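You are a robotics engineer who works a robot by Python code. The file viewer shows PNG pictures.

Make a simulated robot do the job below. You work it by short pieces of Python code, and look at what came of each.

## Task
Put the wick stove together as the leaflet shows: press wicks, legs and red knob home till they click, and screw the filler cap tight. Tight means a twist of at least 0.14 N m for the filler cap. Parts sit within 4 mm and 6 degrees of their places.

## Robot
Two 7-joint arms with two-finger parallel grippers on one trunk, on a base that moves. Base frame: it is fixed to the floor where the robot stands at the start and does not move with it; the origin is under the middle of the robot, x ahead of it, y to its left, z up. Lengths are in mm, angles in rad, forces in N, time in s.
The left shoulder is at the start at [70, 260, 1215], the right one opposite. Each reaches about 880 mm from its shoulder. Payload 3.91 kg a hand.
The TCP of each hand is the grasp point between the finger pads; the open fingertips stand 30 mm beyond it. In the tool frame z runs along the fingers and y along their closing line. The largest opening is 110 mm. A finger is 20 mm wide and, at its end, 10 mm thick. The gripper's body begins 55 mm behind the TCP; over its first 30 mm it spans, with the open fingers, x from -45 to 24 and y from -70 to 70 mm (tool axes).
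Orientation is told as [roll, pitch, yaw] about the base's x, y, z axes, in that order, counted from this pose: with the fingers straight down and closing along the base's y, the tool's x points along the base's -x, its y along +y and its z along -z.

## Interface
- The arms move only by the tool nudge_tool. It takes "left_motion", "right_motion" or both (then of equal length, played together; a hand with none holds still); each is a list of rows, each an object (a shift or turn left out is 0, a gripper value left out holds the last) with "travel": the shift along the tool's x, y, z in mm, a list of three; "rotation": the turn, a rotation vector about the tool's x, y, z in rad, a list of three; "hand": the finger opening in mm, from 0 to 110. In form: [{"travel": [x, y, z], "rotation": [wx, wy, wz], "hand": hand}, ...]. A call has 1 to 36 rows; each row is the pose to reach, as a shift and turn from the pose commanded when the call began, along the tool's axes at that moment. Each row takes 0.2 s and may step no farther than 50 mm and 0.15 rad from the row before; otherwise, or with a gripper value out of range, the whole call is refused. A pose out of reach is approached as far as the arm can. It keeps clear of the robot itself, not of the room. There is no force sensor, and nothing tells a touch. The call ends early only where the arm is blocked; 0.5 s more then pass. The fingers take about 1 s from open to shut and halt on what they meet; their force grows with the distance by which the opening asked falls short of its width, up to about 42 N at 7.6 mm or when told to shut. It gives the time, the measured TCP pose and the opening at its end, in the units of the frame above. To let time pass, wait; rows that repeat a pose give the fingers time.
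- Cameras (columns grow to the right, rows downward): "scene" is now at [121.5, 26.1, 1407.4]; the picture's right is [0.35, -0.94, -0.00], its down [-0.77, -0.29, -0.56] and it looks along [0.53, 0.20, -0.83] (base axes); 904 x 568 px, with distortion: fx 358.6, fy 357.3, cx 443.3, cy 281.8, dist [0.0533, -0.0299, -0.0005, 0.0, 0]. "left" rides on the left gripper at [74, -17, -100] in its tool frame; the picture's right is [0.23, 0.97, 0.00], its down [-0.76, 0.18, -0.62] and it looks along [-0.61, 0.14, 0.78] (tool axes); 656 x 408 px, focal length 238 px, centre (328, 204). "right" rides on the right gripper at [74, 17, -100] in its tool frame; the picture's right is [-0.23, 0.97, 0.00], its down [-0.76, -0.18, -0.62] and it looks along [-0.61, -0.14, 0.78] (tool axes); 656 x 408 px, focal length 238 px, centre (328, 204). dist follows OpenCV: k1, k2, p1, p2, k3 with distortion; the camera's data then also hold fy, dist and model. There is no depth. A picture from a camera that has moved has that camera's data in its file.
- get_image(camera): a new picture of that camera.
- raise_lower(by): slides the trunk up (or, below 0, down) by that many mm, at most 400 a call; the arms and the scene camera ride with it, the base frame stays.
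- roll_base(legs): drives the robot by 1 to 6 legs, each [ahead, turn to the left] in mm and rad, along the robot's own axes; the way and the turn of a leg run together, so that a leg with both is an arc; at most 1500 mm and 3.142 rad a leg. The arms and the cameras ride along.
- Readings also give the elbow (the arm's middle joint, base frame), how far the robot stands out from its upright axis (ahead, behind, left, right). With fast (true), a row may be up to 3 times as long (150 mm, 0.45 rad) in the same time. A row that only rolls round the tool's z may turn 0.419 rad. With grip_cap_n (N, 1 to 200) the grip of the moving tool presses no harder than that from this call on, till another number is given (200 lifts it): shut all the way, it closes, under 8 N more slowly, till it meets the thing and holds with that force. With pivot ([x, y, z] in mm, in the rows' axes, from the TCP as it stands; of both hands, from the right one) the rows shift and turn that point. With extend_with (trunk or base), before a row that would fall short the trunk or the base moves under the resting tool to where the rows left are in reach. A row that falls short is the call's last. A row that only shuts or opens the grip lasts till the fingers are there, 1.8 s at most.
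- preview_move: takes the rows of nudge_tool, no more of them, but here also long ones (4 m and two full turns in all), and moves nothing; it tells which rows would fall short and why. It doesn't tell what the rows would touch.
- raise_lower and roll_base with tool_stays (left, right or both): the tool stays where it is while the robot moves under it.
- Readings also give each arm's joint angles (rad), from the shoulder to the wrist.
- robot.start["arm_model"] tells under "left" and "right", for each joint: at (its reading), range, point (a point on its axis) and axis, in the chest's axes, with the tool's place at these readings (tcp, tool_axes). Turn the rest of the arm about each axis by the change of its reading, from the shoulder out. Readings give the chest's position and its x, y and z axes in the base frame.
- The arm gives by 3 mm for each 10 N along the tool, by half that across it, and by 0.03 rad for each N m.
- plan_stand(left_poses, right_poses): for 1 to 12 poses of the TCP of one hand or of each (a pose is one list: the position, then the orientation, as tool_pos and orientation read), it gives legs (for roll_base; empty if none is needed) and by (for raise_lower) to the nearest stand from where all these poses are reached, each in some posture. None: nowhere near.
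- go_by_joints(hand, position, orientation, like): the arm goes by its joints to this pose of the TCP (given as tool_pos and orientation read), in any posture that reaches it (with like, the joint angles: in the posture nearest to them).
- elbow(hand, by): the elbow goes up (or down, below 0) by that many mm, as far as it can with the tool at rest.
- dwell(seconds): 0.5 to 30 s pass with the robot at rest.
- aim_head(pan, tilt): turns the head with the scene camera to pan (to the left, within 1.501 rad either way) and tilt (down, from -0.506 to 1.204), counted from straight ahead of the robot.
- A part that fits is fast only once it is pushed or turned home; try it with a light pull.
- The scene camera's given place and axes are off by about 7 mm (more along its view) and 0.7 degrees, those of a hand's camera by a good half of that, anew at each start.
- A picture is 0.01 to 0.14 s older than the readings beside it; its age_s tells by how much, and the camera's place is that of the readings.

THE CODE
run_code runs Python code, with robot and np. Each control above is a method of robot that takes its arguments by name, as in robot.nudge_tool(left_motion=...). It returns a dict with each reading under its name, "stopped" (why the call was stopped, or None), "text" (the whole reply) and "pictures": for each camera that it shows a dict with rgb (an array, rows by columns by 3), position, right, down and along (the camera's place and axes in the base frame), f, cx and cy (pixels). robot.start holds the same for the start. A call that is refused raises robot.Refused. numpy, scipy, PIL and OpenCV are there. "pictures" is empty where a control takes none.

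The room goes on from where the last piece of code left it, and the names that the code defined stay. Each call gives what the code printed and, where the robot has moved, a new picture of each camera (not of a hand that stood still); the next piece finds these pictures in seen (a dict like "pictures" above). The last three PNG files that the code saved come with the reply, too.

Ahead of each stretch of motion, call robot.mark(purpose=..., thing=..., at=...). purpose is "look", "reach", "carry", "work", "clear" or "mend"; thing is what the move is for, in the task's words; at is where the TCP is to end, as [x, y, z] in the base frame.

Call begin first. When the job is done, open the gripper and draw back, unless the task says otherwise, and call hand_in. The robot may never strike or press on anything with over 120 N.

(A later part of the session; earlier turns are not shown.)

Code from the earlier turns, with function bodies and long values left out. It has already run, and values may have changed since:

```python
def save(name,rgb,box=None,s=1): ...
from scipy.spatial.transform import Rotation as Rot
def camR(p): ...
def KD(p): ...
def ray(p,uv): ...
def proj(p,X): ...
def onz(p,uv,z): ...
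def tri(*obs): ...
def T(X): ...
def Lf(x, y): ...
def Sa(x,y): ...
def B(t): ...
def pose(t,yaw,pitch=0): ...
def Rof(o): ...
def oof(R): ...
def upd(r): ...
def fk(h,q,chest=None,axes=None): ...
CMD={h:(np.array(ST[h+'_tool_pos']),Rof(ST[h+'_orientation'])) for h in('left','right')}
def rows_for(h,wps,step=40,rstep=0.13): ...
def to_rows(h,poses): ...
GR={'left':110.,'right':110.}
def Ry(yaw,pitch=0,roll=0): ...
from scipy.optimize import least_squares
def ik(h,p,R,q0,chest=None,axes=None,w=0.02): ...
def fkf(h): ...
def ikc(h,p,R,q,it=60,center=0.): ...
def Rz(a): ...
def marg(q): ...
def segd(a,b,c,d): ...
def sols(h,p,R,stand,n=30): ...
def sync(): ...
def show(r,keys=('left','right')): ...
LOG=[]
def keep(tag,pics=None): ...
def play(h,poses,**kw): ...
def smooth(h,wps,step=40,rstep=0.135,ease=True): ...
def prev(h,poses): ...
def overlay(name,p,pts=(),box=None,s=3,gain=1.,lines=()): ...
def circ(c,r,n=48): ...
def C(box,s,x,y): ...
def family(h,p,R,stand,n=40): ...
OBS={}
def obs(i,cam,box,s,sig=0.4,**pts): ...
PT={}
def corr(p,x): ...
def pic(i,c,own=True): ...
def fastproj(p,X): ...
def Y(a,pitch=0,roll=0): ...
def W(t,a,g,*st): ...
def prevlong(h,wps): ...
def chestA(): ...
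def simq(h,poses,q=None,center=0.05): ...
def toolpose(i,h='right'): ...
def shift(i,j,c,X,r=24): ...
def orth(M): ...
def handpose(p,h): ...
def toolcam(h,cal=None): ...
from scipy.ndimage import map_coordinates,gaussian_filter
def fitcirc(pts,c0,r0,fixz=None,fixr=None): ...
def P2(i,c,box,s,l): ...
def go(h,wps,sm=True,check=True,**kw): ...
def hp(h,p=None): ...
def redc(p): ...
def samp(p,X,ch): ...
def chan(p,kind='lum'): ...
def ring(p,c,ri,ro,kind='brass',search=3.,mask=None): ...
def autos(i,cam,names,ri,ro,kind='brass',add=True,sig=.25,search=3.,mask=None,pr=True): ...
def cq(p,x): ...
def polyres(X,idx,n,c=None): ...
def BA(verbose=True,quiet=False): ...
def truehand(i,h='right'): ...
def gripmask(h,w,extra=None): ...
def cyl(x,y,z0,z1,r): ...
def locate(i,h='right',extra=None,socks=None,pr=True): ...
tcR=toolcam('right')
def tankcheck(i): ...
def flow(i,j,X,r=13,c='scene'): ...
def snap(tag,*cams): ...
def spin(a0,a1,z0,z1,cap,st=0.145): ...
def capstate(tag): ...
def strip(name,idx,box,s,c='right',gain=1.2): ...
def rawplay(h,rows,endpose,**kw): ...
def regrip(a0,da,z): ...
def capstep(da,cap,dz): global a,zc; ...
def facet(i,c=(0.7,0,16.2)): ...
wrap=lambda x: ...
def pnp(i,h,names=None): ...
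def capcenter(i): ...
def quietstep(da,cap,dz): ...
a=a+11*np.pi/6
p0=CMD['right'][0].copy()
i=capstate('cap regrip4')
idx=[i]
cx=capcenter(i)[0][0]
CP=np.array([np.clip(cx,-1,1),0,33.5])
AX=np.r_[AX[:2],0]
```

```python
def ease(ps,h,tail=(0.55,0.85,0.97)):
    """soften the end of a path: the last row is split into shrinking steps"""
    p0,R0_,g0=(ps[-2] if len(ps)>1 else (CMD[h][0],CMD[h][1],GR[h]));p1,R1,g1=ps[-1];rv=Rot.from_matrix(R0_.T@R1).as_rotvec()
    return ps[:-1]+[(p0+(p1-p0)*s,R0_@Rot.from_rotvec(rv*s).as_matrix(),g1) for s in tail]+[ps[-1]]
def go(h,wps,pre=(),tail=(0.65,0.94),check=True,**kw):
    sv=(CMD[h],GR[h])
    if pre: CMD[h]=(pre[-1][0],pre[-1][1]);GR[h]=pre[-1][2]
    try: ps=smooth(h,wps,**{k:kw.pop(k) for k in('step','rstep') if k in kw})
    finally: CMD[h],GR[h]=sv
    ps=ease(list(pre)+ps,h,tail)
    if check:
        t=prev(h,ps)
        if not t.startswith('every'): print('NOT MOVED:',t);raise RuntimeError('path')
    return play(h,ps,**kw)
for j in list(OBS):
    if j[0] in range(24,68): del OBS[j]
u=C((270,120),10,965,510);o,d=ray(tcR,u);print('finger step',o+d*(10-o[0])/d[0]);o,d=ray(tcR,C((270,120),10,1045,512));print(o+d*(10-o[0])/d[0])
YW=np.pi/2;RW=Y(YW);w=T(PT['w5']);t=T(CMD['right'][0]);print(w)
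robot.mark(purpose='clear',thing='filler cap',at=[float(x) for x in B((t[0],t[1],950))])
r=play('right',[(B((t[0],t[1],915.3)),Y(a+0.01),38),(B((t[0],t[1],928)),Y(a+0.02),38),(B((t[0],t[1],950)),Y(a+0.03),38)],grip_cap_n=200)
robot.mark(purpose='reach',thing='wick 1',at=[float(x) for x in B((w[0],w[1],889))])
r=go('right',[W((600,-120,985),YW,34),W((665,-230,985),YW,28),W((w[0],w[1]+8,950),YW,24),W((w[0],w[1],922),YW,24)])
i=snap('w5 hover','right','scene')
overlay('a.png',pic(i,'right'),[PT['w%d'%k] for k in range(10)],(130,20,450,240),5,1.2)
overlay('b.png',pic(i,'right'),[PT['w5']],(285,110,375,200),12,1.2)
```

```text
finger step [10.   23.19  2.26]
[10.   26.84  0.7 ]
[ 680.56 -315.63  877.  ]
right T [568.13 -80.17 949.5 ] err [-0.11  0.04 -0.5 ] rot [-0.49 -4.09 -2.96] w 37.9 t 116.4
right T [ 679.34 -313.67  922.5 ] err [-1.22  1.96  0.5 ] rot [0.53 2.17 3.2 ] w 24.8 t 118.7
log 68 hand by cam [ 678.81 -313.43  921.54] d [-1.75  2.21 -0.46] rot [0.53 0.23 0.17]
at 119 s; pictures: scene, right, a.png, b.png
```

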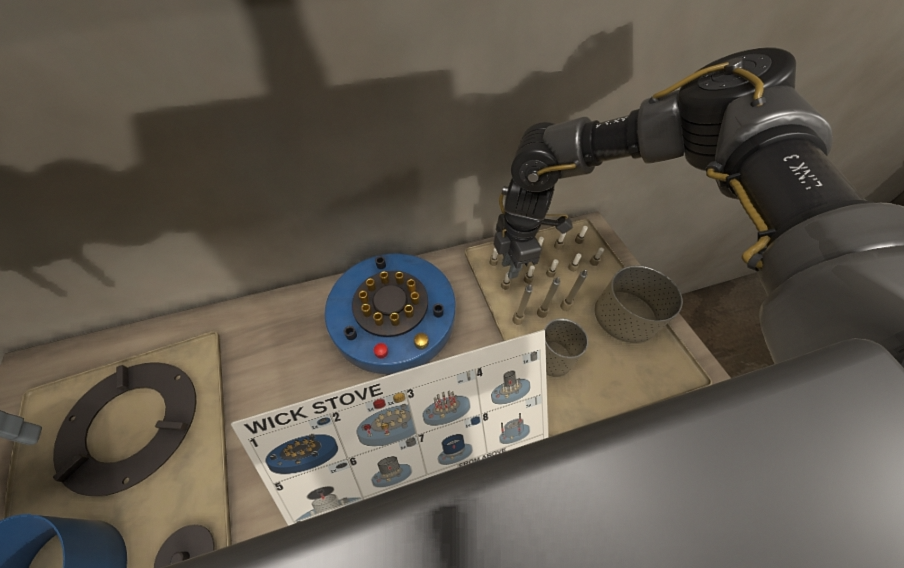

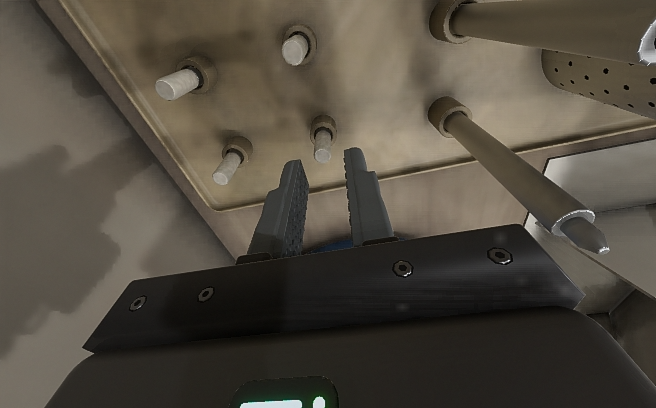

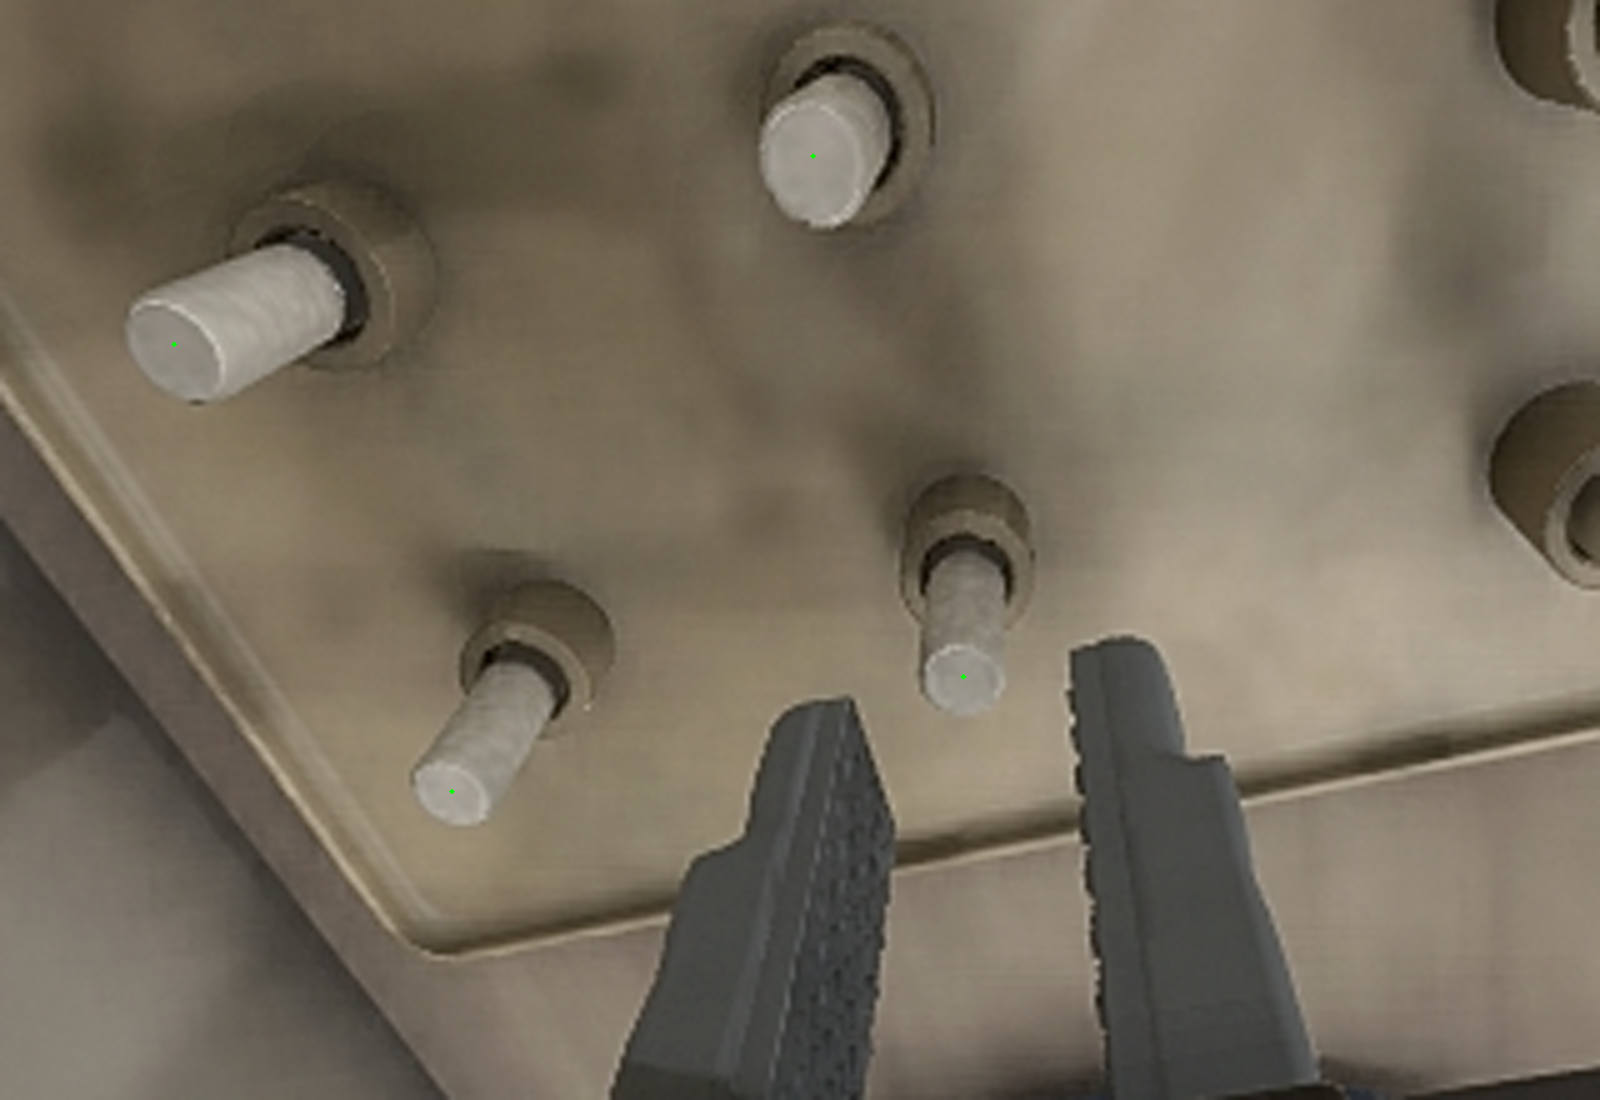

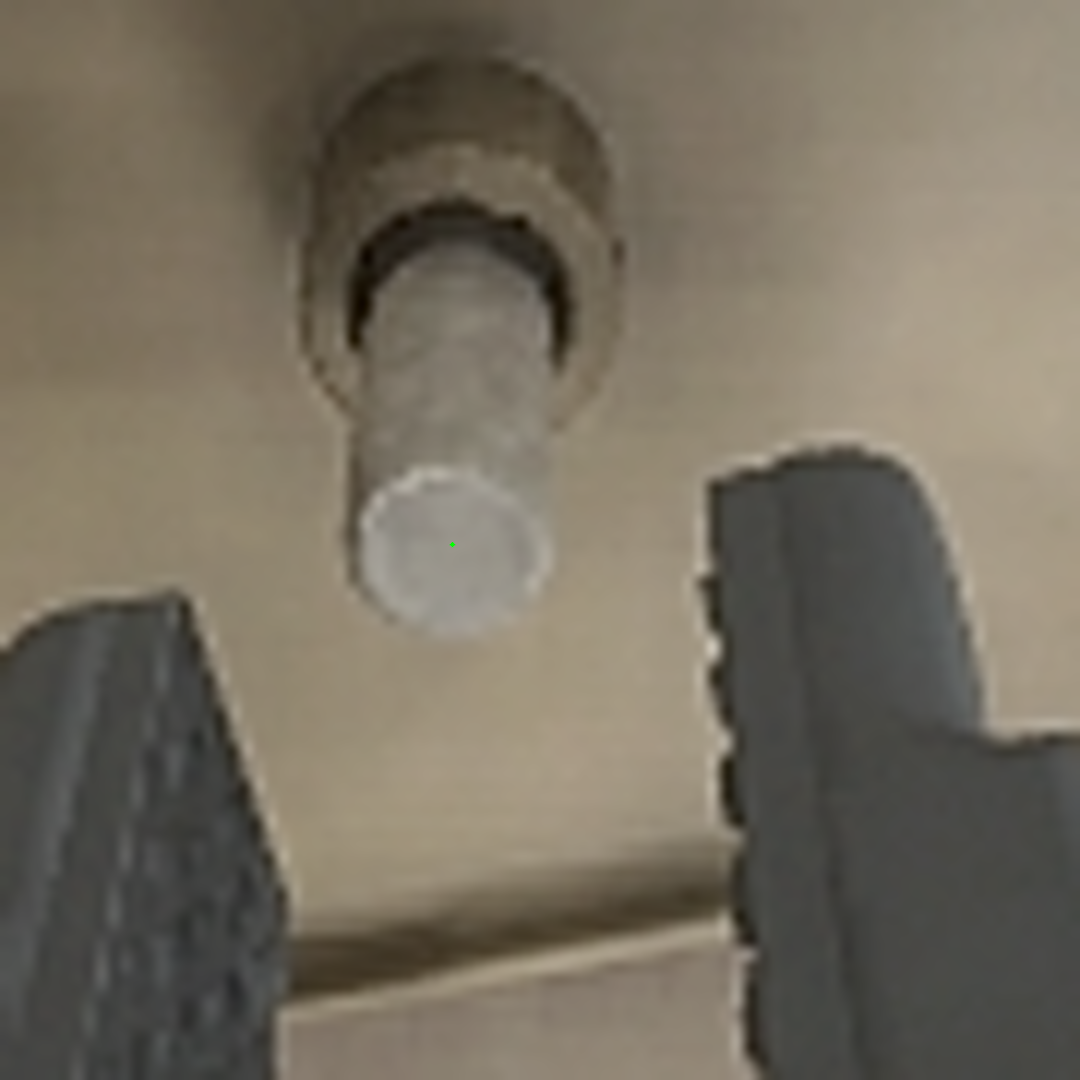

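```python
def disc(p,c,r,ch,half=True,w=2.2,sg=-1,mask=None,fixr=True,span=100):
    c=np.array(c,float);v0=(c-p['position']);a0=np.arctan2(v0[1],v0[0]);ch=gaussian_filter(ch,.5)
    an=a0+np.radians(np.arange(-span,span+1,5.)) if half else np.radians(np.arange(0,360,6.));D=np.c_[np.cos(an),np.sin(an),0*an]
    for it in range(4):
        ww=w if it<2 else 1.;rr=np.arange(r-ww,r+ww+.01,.05);v,u=samp(p,c+D[:,None]*rr[None,:,None],ch);gr=sg*np.gradient(gaussian_filter(v,(0,3),mode='nearest'),axis=1);E=[]
        u=u.reshape(len(an),-1,2)
        for j in range(len(an)):
            m=np.argmax(gr[j]);uu=u[j,m]
            if 1<m<len(rr)-2 and 1<uu[0]<ch.shape[1]-2 and 1<uu[1]<ch.shape[0]-2 and (mask is None or not mask[int(uu[1]),int(uu[0])]):
                gg=np.clip(gr[j]-.6*gr[j,m],0,None);E.append((c+D[j]*(gg@rr/gg.sum()))[:2])
        if len(E)<10: return None
        E=np.array(E);s=least_squares(lambda x:np.r_[np.linalg.norm(E-x[:2],axis=1)-x[2],(30 if fixr else .3)*(x[2]-r)],np.r_[c[:2],r],loss='cauchy',f_scale=.2);c[:2]=s.x[:2]
    return c,s.x[2],len(E),np.median(np.abs(s.fun))
def white(p):
    a=p['rgb'].astype(float);return np.log(a[...,2]+8)*1.6-np.log(a[...,0]+8)
p=pic(i,'right')
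for n in('w5','w0','w1','w6'):
    o=disc(p,PT[n],5.5,white(p),fixr=False);print(n,T(o[0]),T(o[0]-PT[n]),o[1:]);OBS[(i,'right',n)]=(fastproj(p,o[0][None])[0],.3)
obs(i,'right',(0,0),1,0.7,l0=(605.5,250.5))
BA(['w%d'%k for k in range(10)]+['l0','l1','l2','s0','s5'],quiet=True);tcR=toolcam('right')
t,Rh=truehand(i);print(T(t),T(t-CMD['right'][0]),Rh.T@(PT['w5']-t))
```

```text
w5 [ 680.4 -315.2  877. ] [-0.16  0.43  0.  ] (np.float64(5.315742874659247), 41, np.float64(0.05378150662928145))
w0 [ 755.45 -314.11  877.  ] [-0.03  0.45  0.  ] (np.float64(5.329051639303347), 41, np.float64(0.07041860307204084))
w1 [ 755.91 -374.04  877.  ] [-0.24  0.61  0.  ] (np.float64(5.511179396176456), 41, np.float64(0.06368454167320481))
w6 [ 681.02 -374.95  877.  ] [-0.37  0.47  0.  ] (np.float64(5.877309826671185), 41, np.float64(0.057572538489607084))
scene [-2.04  2.73 -8.49  1.4  -4.92 -7.65] +- [1.32 1.58 1.3  2.07 1.76 1.22]
left [ 2.9  -1.31 -0.8   1.3   1.11  1.87] +- [1.55 1.65 1.65 2.6  2.59 2.06]
right [ 2.46 -0.25  2.44 -2.37 -4.34 -3.84] +- [0.17 0.47 0.77 1.   0.93 1.01]
fingers right [ 1.09 -0.1 ] [[0.1, -0.5], [-0.0, -0.1], [0.4, -0.4], [0.4, 1.2], [-0.5, 0.1], [-0.9, -0.4], [0.3, 0.4], [-0.1, 1.1], [-0.2, -0.2], [-0.1, -0.1], [0.1, -0.8]]
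tank [677.25 -40.34 914.32] 53.79488572255621 -0.0013637442748496709
(68, 'right') rms 0.08 [-0.31 -0.18  0.11  0.44 -0.33  0.46] []
l0 [ 585.17 -305.68  967.55] [0.5 0.5 1. ]
l1 [ 586.1  -366.    967.52] [0.6 0.6 1. ]
l2 [ 586.98 -426.76  967.52] [0.7 0.6 1. ]
s0 [731.06 -40.44 914.36] [0.5 0.5 0.9]
s5 [623.46 -40.26 914.35] [0.3 0.4 0.9]
w0 [ 755.48 -314.59  877.16] [0.7 0.6 1.1]
w1 [ 755.93 -374.38  877.16] [0.7 0.5 1.1]
w2 [ 757.03 -434.34  877.16] [0.8 0.6 1.1]
w3 [ 757.79 -494.37  877.16] [0.8 0.6 1.1]
w4 [ 758.32 -554.66  877.16] [1.  0.7 1.1]
w5 [ 680.63 -315.63  877.16] [0.5 0.5 1.1]
w6 [ 681.23 -375.22  877.16] [0.5 0.5 1.1]
w7 [ 681.87 -435.73  877.16] [0.7 0.7 1.1]
w8 [ 683.14 -495.79  877.16] [0.7 0.6 1.1]
w9 [ 683.76 -555.81  877.16] [0.9 0.7 1.1]
[ 679.13 -313.62  921.31] [-1.43  2.01 -0.69] [ 2.01 -1.51 44.15]
at 119 s; pictures: none, as the robot has not moved
```

```python
d=(PT['w5']-t);p0=CMD['right'][0]+d*[1,1,0]*0.8;ZG=888.3
r=play('right',[(np.r_[p0[:2],z],RW,g) for z,g in ((910,22),(897,21),(890,20),(ZG,20))])
i=snap('w5 pre','right');p=pic(i,'right');t,Rh=truehand(i)
o=disc(p,PT['w5'],5.45,white(p));print(Rh.T@(o[0]-t),o[1:])
overlay('a.png',p,[o[0]],(285,110,375,220),10,1.2)
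```

```text
right T [ 681.74 -317.09  887.5 ] err [-0.02  0.14 -0.8 ] rot [0.97 0.22 3.2 ] w 20.7 t 119.9
log 69 hand by cam [ 680.83 -317.81  888.67] d [-0.94 -0.57  0.37] rot [ 2.23 -0.32  1.19]
[-1.4   0.15 11.51] (np.float64(5.448700641150817), 41, np.float64(0.22326694700014516))
at 120 s; pictures: scene, right, a.png
```

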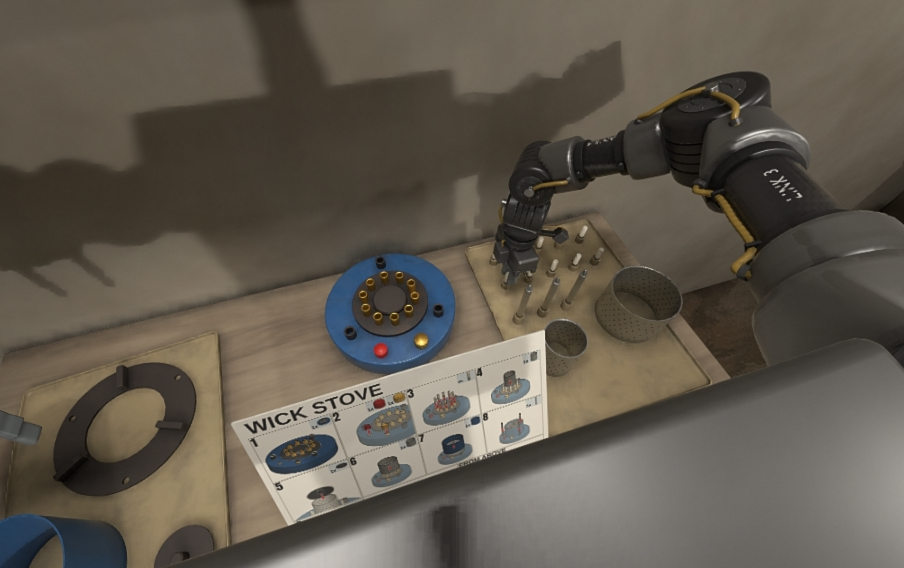

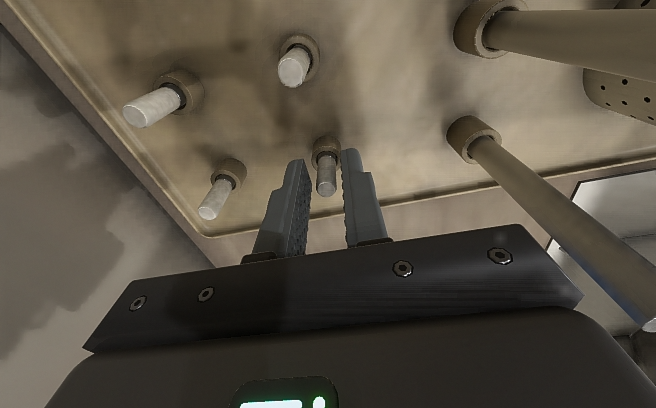

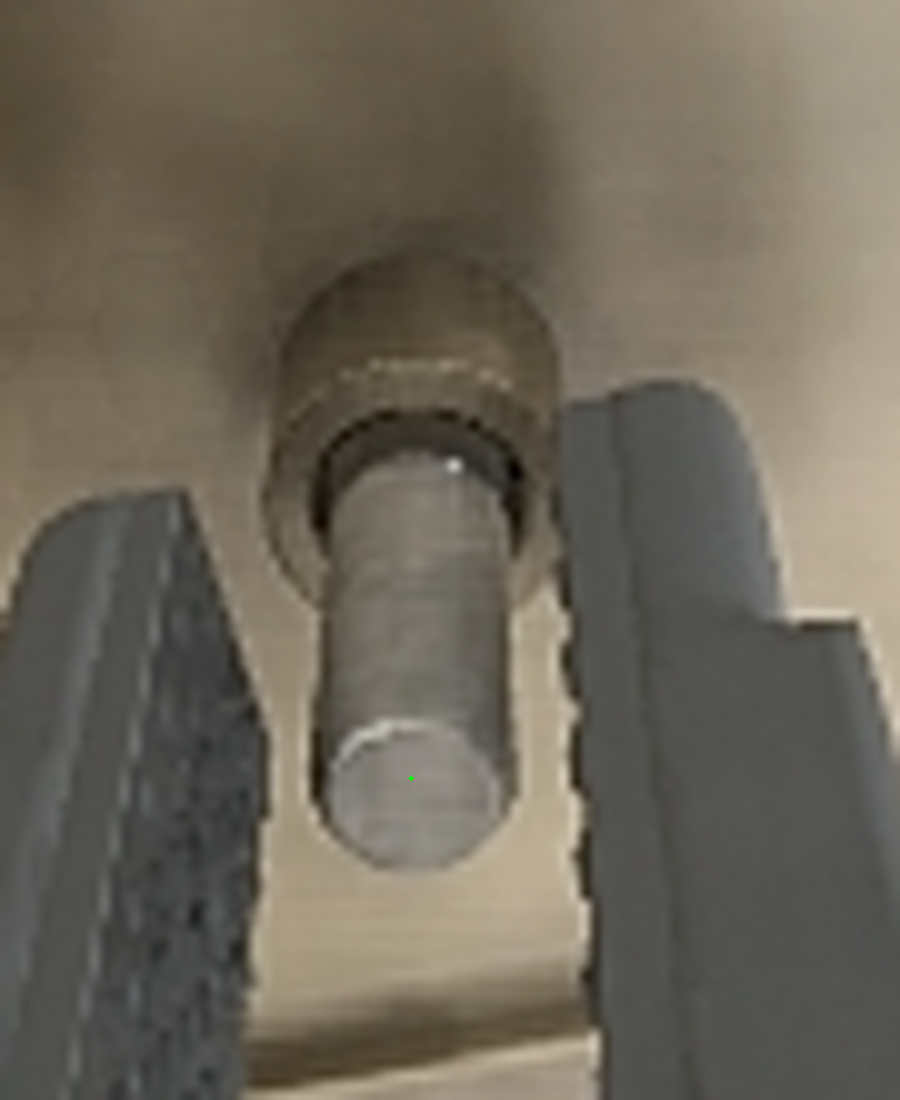

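```python
r=play('right',[(CMD['right'][0],RW,0)])
ig=snap('w5 grip','right')
p0=CMD['right'][0].copy();t0=T(p0);s=T(PT['s8'])
robot.mark(purpose='carry',thing='wick 1',at=[float(x) for x in B((s[0],s[1],958))])
r=go('right',[W((t0[0],t0[1]+8,965),YW,0),W((t0[0]+3,-200,1008),YW,0),W((s[0],s[1]-50,1012),YW,0),W((s[0],s[1],1000),YW,0)],pre=[(p0+[0,0,z],RW,0) for z in (8,28)])
i=snap('w5 over','right','scene');t,Rh=locate(i,extra=cyl(-2,0,8,66,6.5))
overlay('a.png',pic(i,'right'),[],(285,105,375,215),10,1.2,[circ(PT['s8'],8.5)])
overlay('b.png',pic(ig,'right'),[],(285,105,375,215),10,1.2)
overlay('c.png',pic(i,'scene'),[],(340,220,440,320),10,1.2)
```

```text
right T [ 681.93 -316.73  887.3 ] err [ 0.16  0.51 -1.  ] rot [0.97 0.22 3.2 ] w 10.0 t 120.7
log 70 hand by cam [ 681.01 -317.45  888.46] d [-0.75 -0.22  0.16] rot [ 2.1  -0.28  1.19]
right T [693.28  10.8  999.4 ] err [-0.65 -0.02 -0.6 ] rot [0.97 0.22 3.2 ] w 10.0 t 123.9
log 71 hand by cam [693.02  10.96 999.9 ] d [-0.92  0.14 -0.1 ] rot [1.4  0.36 0.12]
located (9, 0.13) [ 0.47 -0.51 -0.7   0.22  0.83 -0.04] hand [ 692.26   10.26 1000.1 ] true-cmd [-1.67 -0.56  0.1 ] rot [1.33 1.03 0.67]
at 124 s; pictures: scene, right, a.png, b.png, c.png
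```

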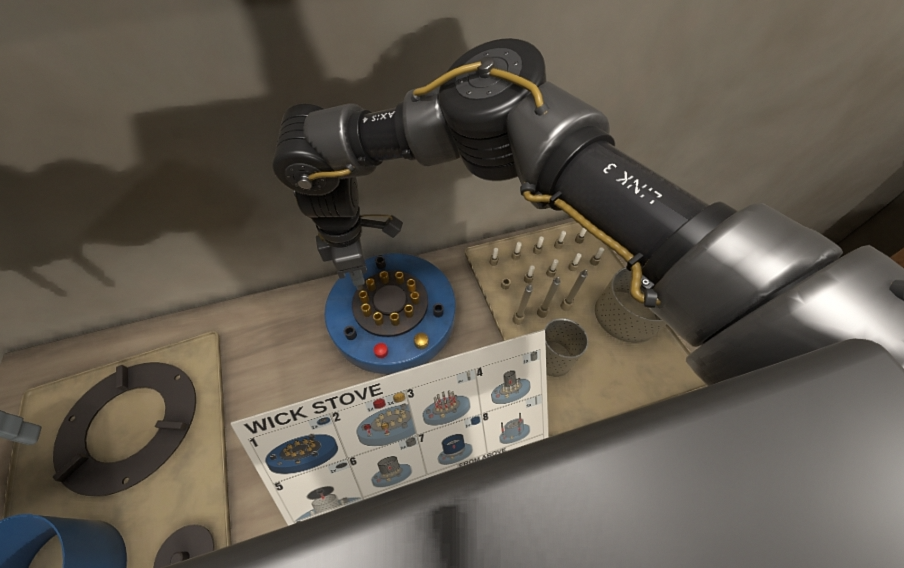

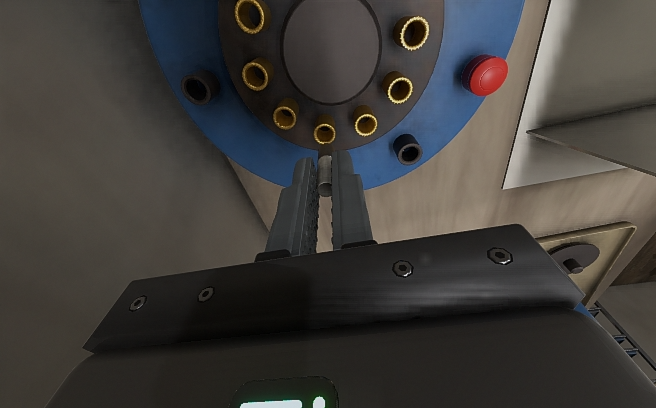

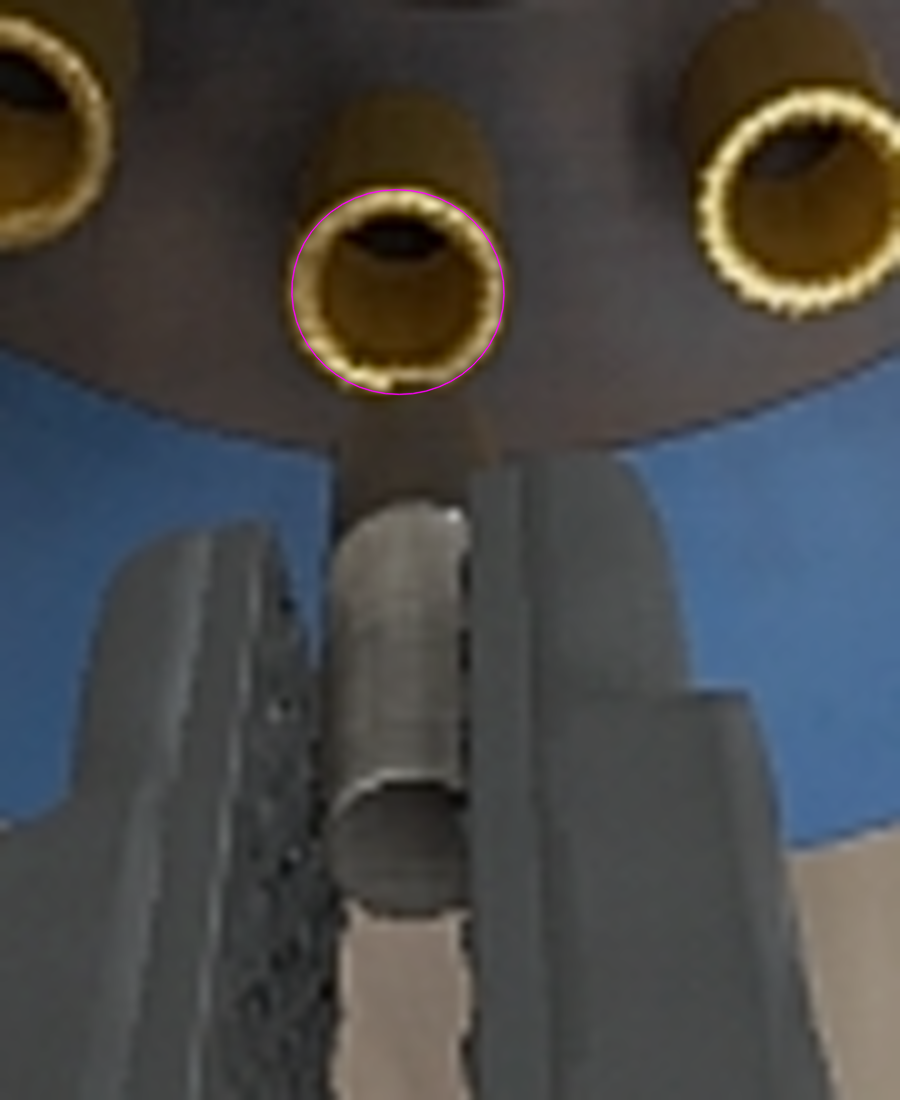

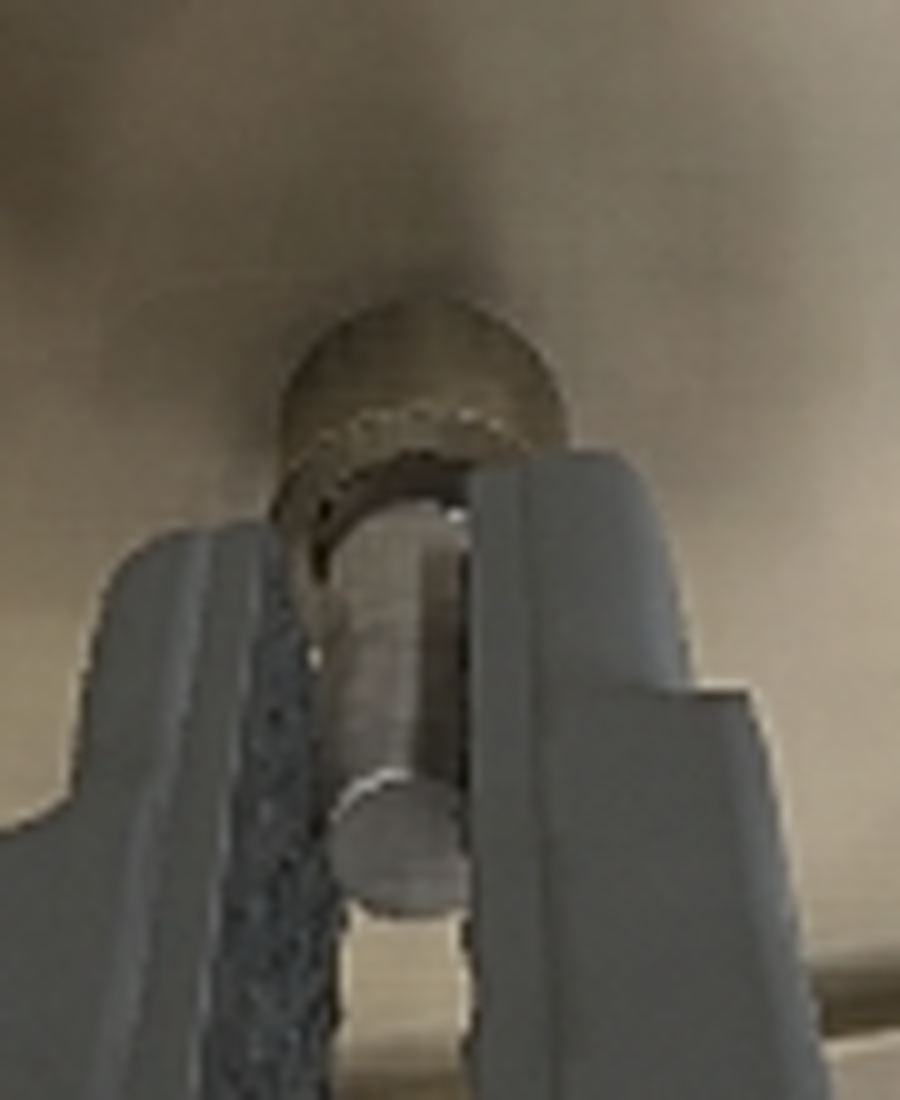

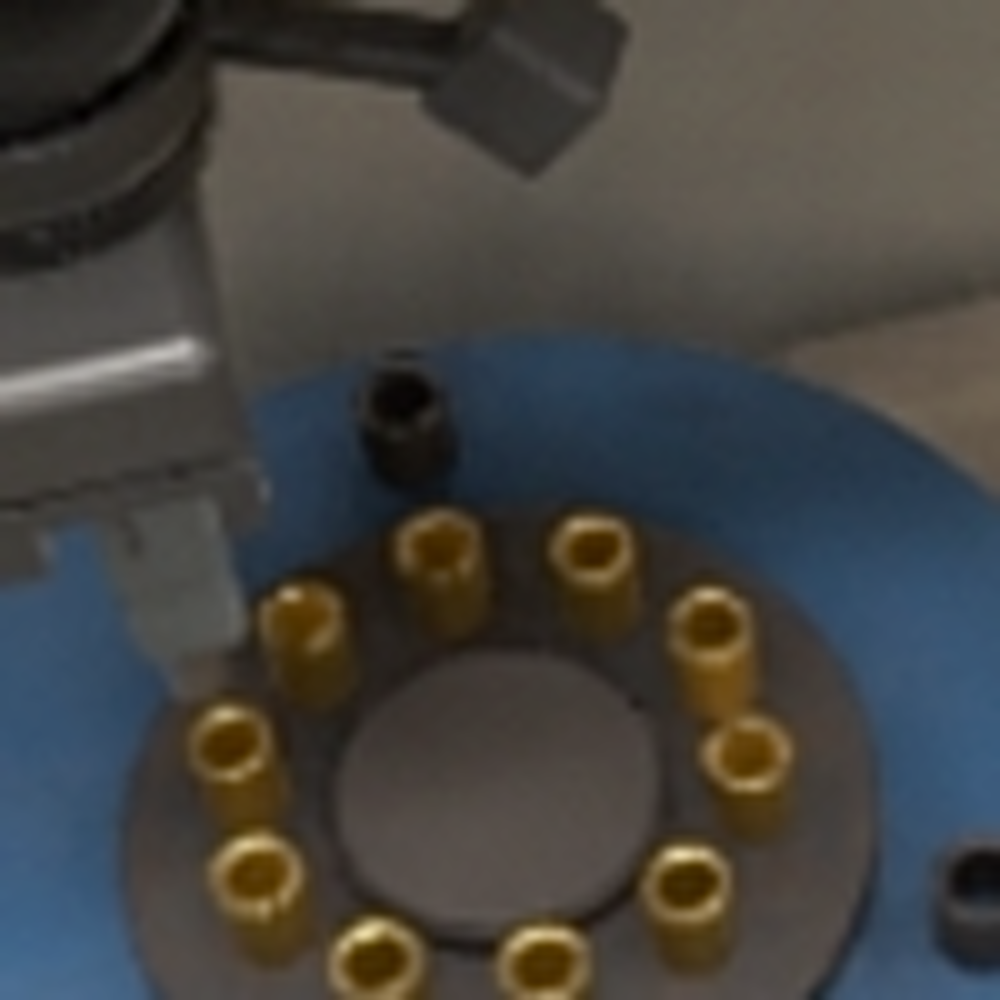

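```python
def chroma(p):
    a=gaussian_filter(p['rgb'].astype(float),(.4,.4,0));return np.log(a[...,2]+6)-np.log(a[...,0]+6)
def tp(i,h='right'):
    p=dict(toolcam(h));p['rgb']=LOG[i]['pics'][h]['rgb'];return p
b=(285,105)
top=[(tcR,C(b,10,*xy)) for xy in [(410,918),(360,905),(322,860),(455,908)]]
for z in (10.4,11.4,12.4): print('top',fitcirc(top,(-2,0,z),5.5,fixz=z,fixr=5.5))
print('topface',onz(tcR,C(b,10,410,845),11.4))
for nm,uv in(('boundary',(420,500)),('bottom',(418,380))):
    o,d=ray(tcR,C(b,10,*uv));print(nm,[(o+d*(x+5.4-o[0])/d[0]).round(1) for x in(-2.5,-2,-1.5)])
print(disc(tp(70),(-2,0,11.4),5.5,np.log(tp(70)['rgb'].mean(2)+5),sg=1,span=45,w=1.5),disc(tp(69),(-2,0,11.4),5.5,np.log(tp(69)['rgb'].mean(2)+5),sg=1,span=80,w=1.5))
print('by world',truehand(69)[1].T@(PT['w5']-truehand(69)[0]),truehand(70)[1].T@(PT['w5']-truehand(70)[0]))
a_=LOG[71]['pics']['right']['rgb'][130:165,310:345].astype(float);save('a.png',np.clip((a_/110)**.7*255,0,255).astype(np.uint8),None,28)
```

```text
top (array([-1.35,  0.36, 10.4 ]), np.float64(5.5), np.float64(0.08739699112706124))
top (array([-2.07,  0.15, 11.4 ]), np.float64(5.5), np.float64(0.08033246443983982))
top (array([-2.79, -0.06, 12.4 ]), np.float64(5.5), np.float64(0.07310002447227137))
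topface [-2.46 -0.15 11.4 ]
boundary [array([ 2.9,  1.4, 42.4]), array([ 3.4,  1.5, 41.3]), array([ 3.9,  1.6, 40.3])]
bottom [array([ 2.9,  1. , 60.9]), array([ 3.4,  1.1, 59.8]), array([ 3.9,  1.3, 58.6])]
(array([-2.33,  0.09, 11.4 ]), np.float64(5.500008280674671), 17, np.float64(0.07814672929658606)) (array([-2.35, -0.09, 11.4 ]), np.float64(5.500160093997193), 33, np.float64(0.08153563592869695))
by world [-2.15  0.2  11.52] [-1.8   0.38 11.3 ]
at 124 s; pictures: a.png
```

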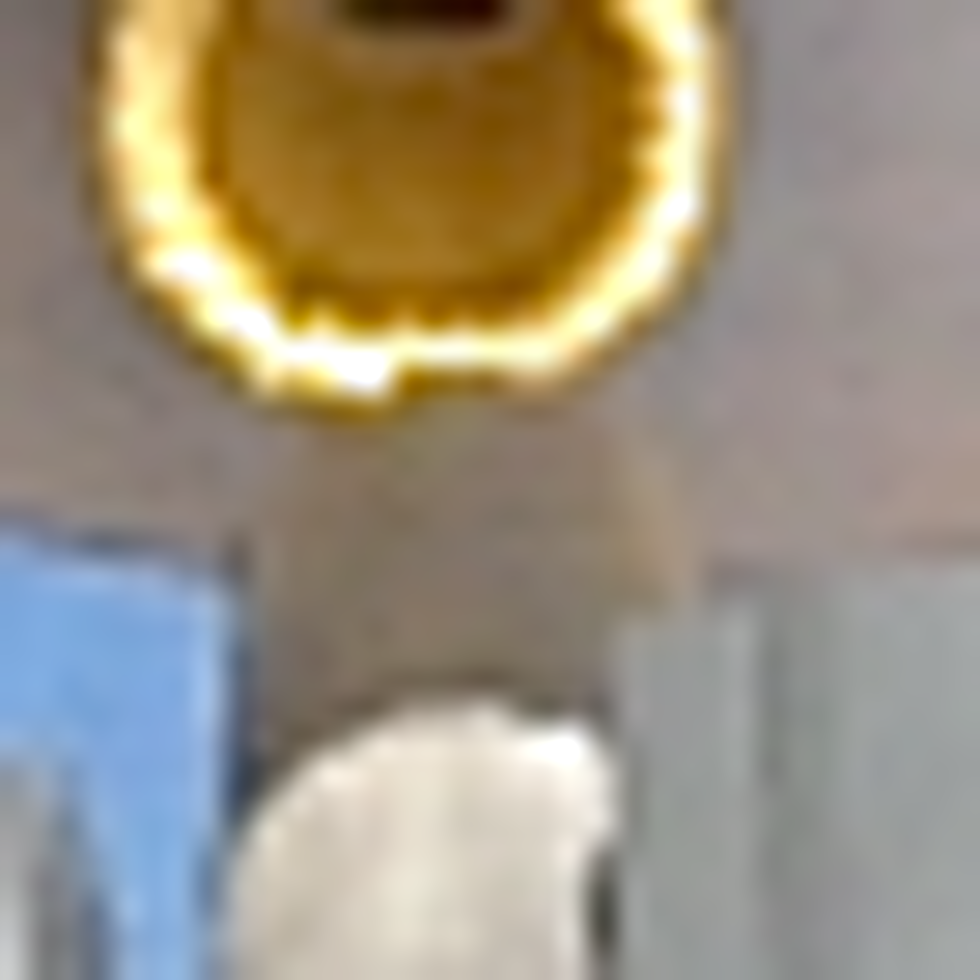

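```python
WK=np.array([-2.2,0,62.4]);sk='s8';ex=cyl(WK[0],0,8,64,6.5)
t,Rh=truehand(71);d=PT[sk]+[0,0,3]-(t+Rh@WK);p1=CMD['right'][0]+d
r=play('right',[(p1+[0,0,z],RW,0) for z in (9,2,0.3,0)])
i=snap('w hover','right');t,Rh=locate(i,extra=ex);e=t+Rh@WK-PT[sk];print('tip-socket',T(e))
overlay('a.png',pic(i,'right'),[],(285,105,375,215),10,1.4,[circ(PT[sk],8.5)])
if np.linalg.norm(e[:2])<2:
    p2=CMD['right'][0]-e*[1,1,0]
    r=play('right',[(p2-[0,0,z],RW,0) for z in (0.7,3,6,9,10)])
    i=snap('w in','right');t,Rh=locate(i,extra=ex);print('tip-socket',T(t+Rh@WK-PT[sk]))
    overlay('b.png',pic(i,'right'),[],(285,105,375,215),10,1.4,[circ(PT[sk],8.5)])
```

```text
right T [694.73   9.03 980.3 ] err [-0.95 -0.07  0.72] rot [0.97 0.22 3.2 ] w 10.0 t 124.9
log 72 hand by cam [694.35   9.35 980.92] d [-1.32  0.25  1.34] rot [1.66 0.41 0.49]
located (8, 0.14) [ 0.63 -0.62  0.29 -0.31  0.72  0.04] hand [693.6    9.24 980.32] true-cmd [-2.08  0.15  0.75] rot [2.09 0.91 0.91]
tip-socket [-0.4   0.76  3.64]
right T [695.87   8.66 969.2 ] err [-0.2   0.32 -0.38] rot [0.97 0.22 3.2 ] w 10.0 t 126.1
log 73 hand by cam [694.69   8.72 969.86] d [-1.38  0.38  0.29] rot [ 2.16 -0.3   2.98]
located (8, 0.14) [ 0.45  0.21 -0.31 -0.48 -0.22  1.7 ] hand [694.27   8.83 970.27] true-cmd [-1.8   0.49  0.69] rot [2.83 0.45 1.52]
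tip-socket [ 0.3   0.39 -6.41]
at 126 s; pictures: scene, right, a.png, b.png
```

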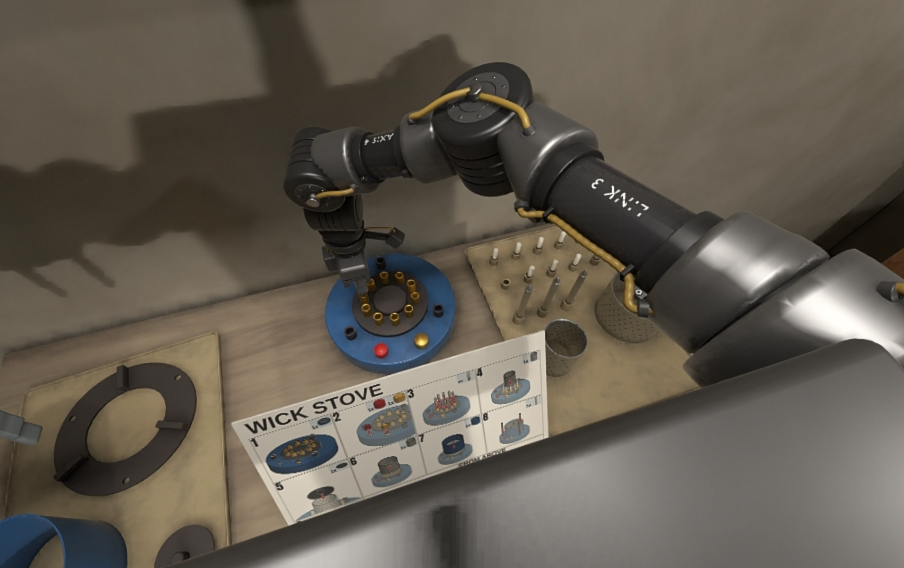

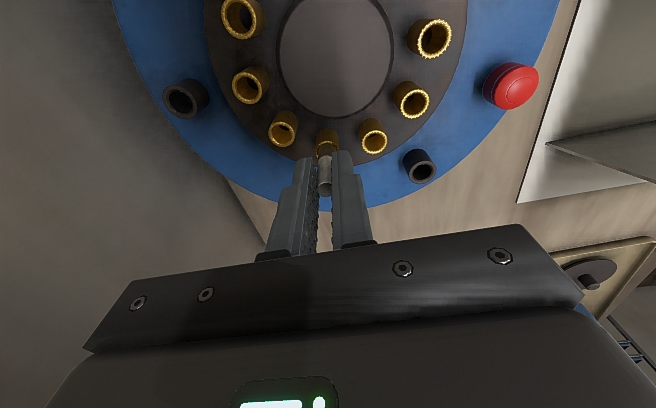

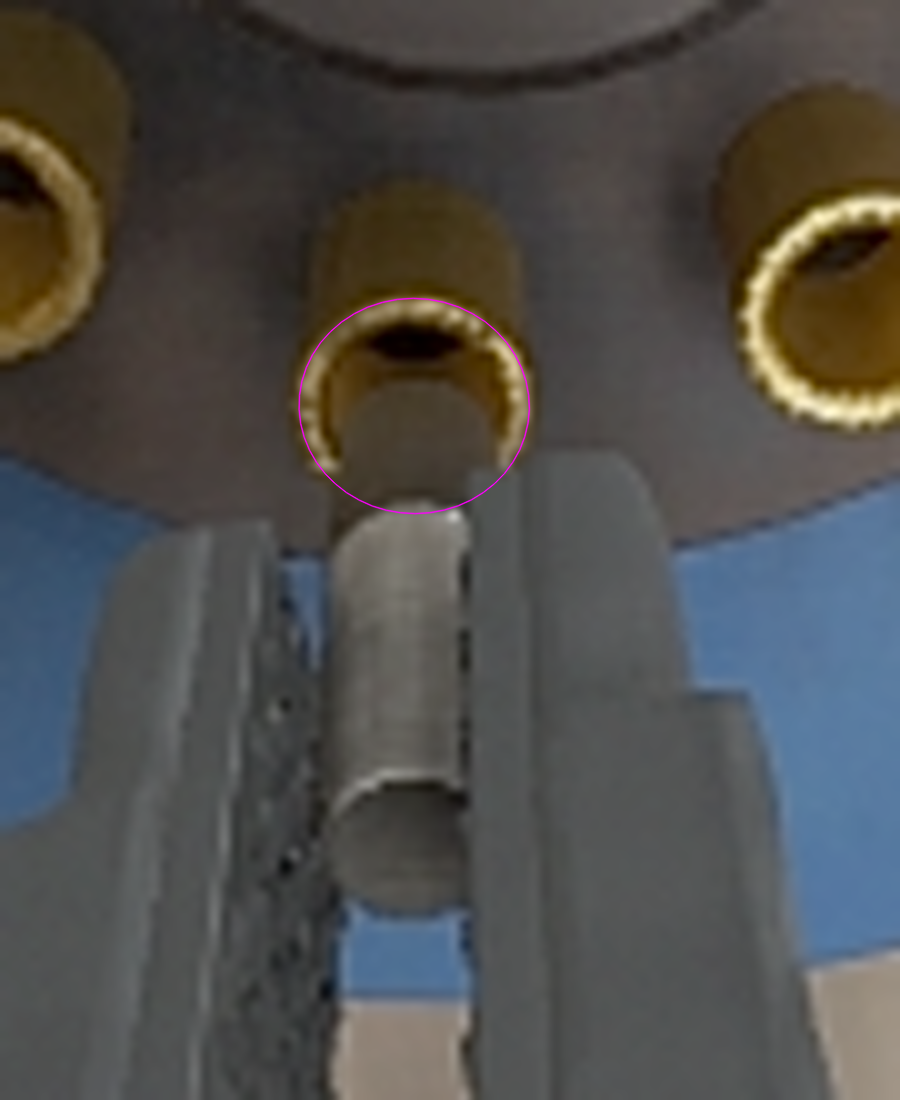

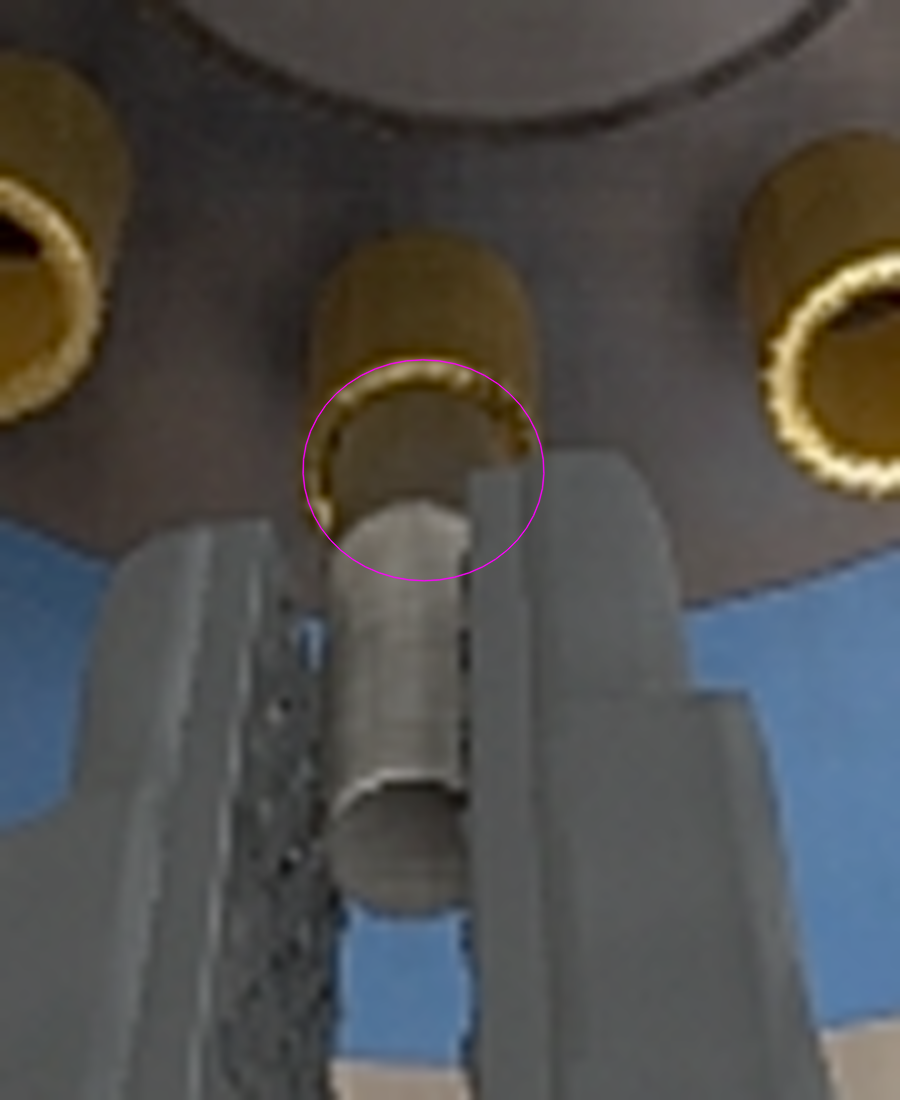

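```python
p=pic(73,'right');o,d=ray(p,C(b,10,425,230));v=(p['position']-PT['s8'])[:2];q=PT['s8'][:2]+v/np.linalg.norm(v)*8.6;s_=((q-o[:2])@d[:2])/(d[:2]@d[:2]);zb=(o+s_*d)[2];print('socket base z',zb)
p2=CMD['right'][0].copy();zs=zb+62.4
robot.mark(purpose='work',thing='wick 1 (press home)',at=[float(p2[0]),float(p2[1]),float(zs)])
r=play('right',[(np.r_[p2[:2],z],RW,0) for z in (962,zs+2,zs-2,zs-6,zs-8)])
i=snap('w press','right');t,Rh=locate(i,extra=ex);print('tip-socket',T(t+Rh@WK-PT[sk]))
overlay('b.png',pic(i,'right'),[],(285,105,375,215),10,1.4,[circ(PT[sk],8.5)])
```

```text
socket base z 891.0474431028779
right T [695.57   9.14 952.3 ] err [-0.5   0.8   6.85] rot [-0.97 -0.22  1.2 ] w 10.0 t 127.3
log 74 hand by cam [694.87   9.41 953.18] d [-1.2   1.07  7.73] rot [2.46 0.38 0.44]
located (8, 0.18) [ 0.57 -0.89 -0.03 -0.11 -0.02  0.65] hand [694.16   8.86 952.65] true-cmd [-1.92  0.52  7.2 ] rot [ 2.66  0.74 -0.08]
tip-socket [  0.17   0.4  -24.03]
at 127 s; pictures: scene, right, b.png
```

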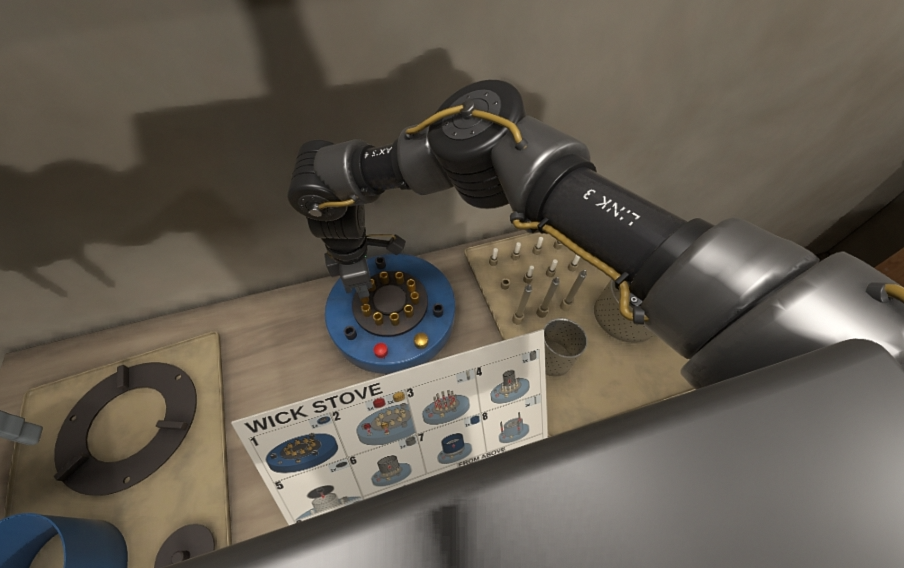

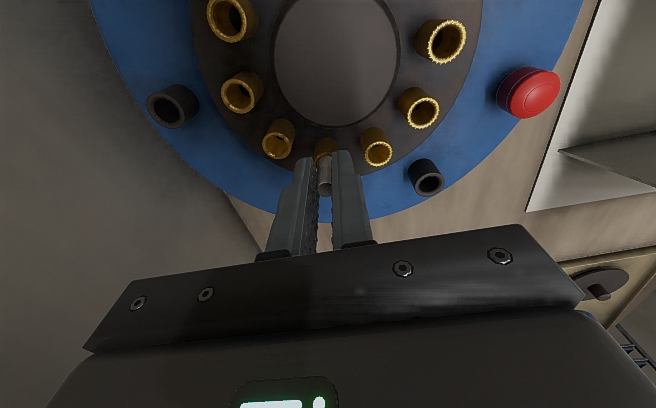

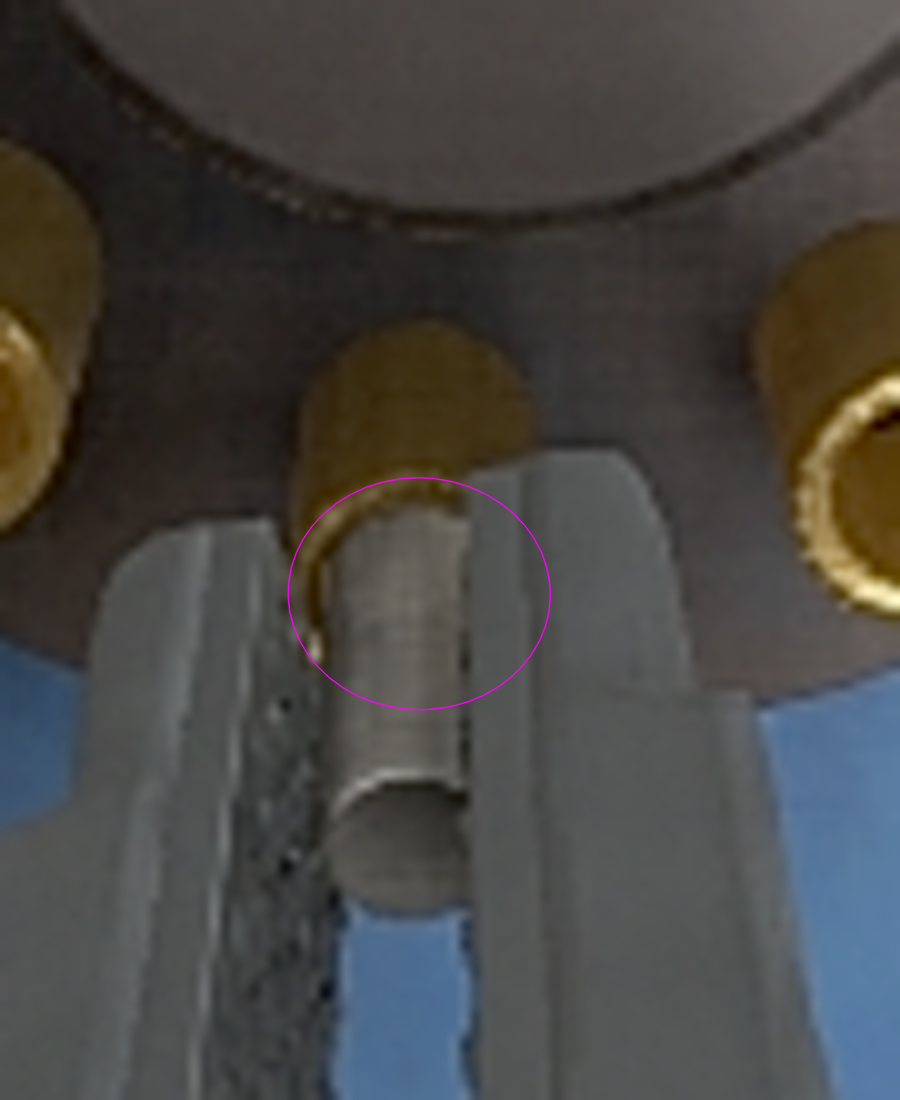

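```python
zh=t[2];robot.mark(purpose='work',thing='wick 1 (light pull to check)',at=[float(p2[0]),float(p2[1]),float(zh+2.2)])
r=play('right',[(np.r_[p2[:2],z],RW,0) for z in (zh-1,zh+2.0,zh+2.2)])
i=snap('w pull','right');t,Rh=locate(i,extra=ex);print('tip-socket',T(t+Rh@WK-PT[sk]),'rise',t[2]-zh)
strip('a.png',[i-1,i],(300,130,350,205),10,gain=1.4)
```

```text
right T [695.67   9.12 952.3 ] err [-0.4   0.78 -2.55] rot [0.97 0.22 3.2 ] w 10.0 t 128.0
log 75 hand by cam [694.93   9.35 953.21] d [-1.14  1.01 -1.64] rot [3.03 0.63 1.58]
located (8, 0.16) [ 0.59 -0.83 -0.    0.1   0.1   0.91] hand [694.2    8.84 952.68] true-cmd [-1.87  0.5  -2.17] rot [3.08 1.29 0.93]
tip-socket [  0.18   0.42 -24.  ] rise 0.029811589474206812
at 128 s; pictures: scene, a.png
```

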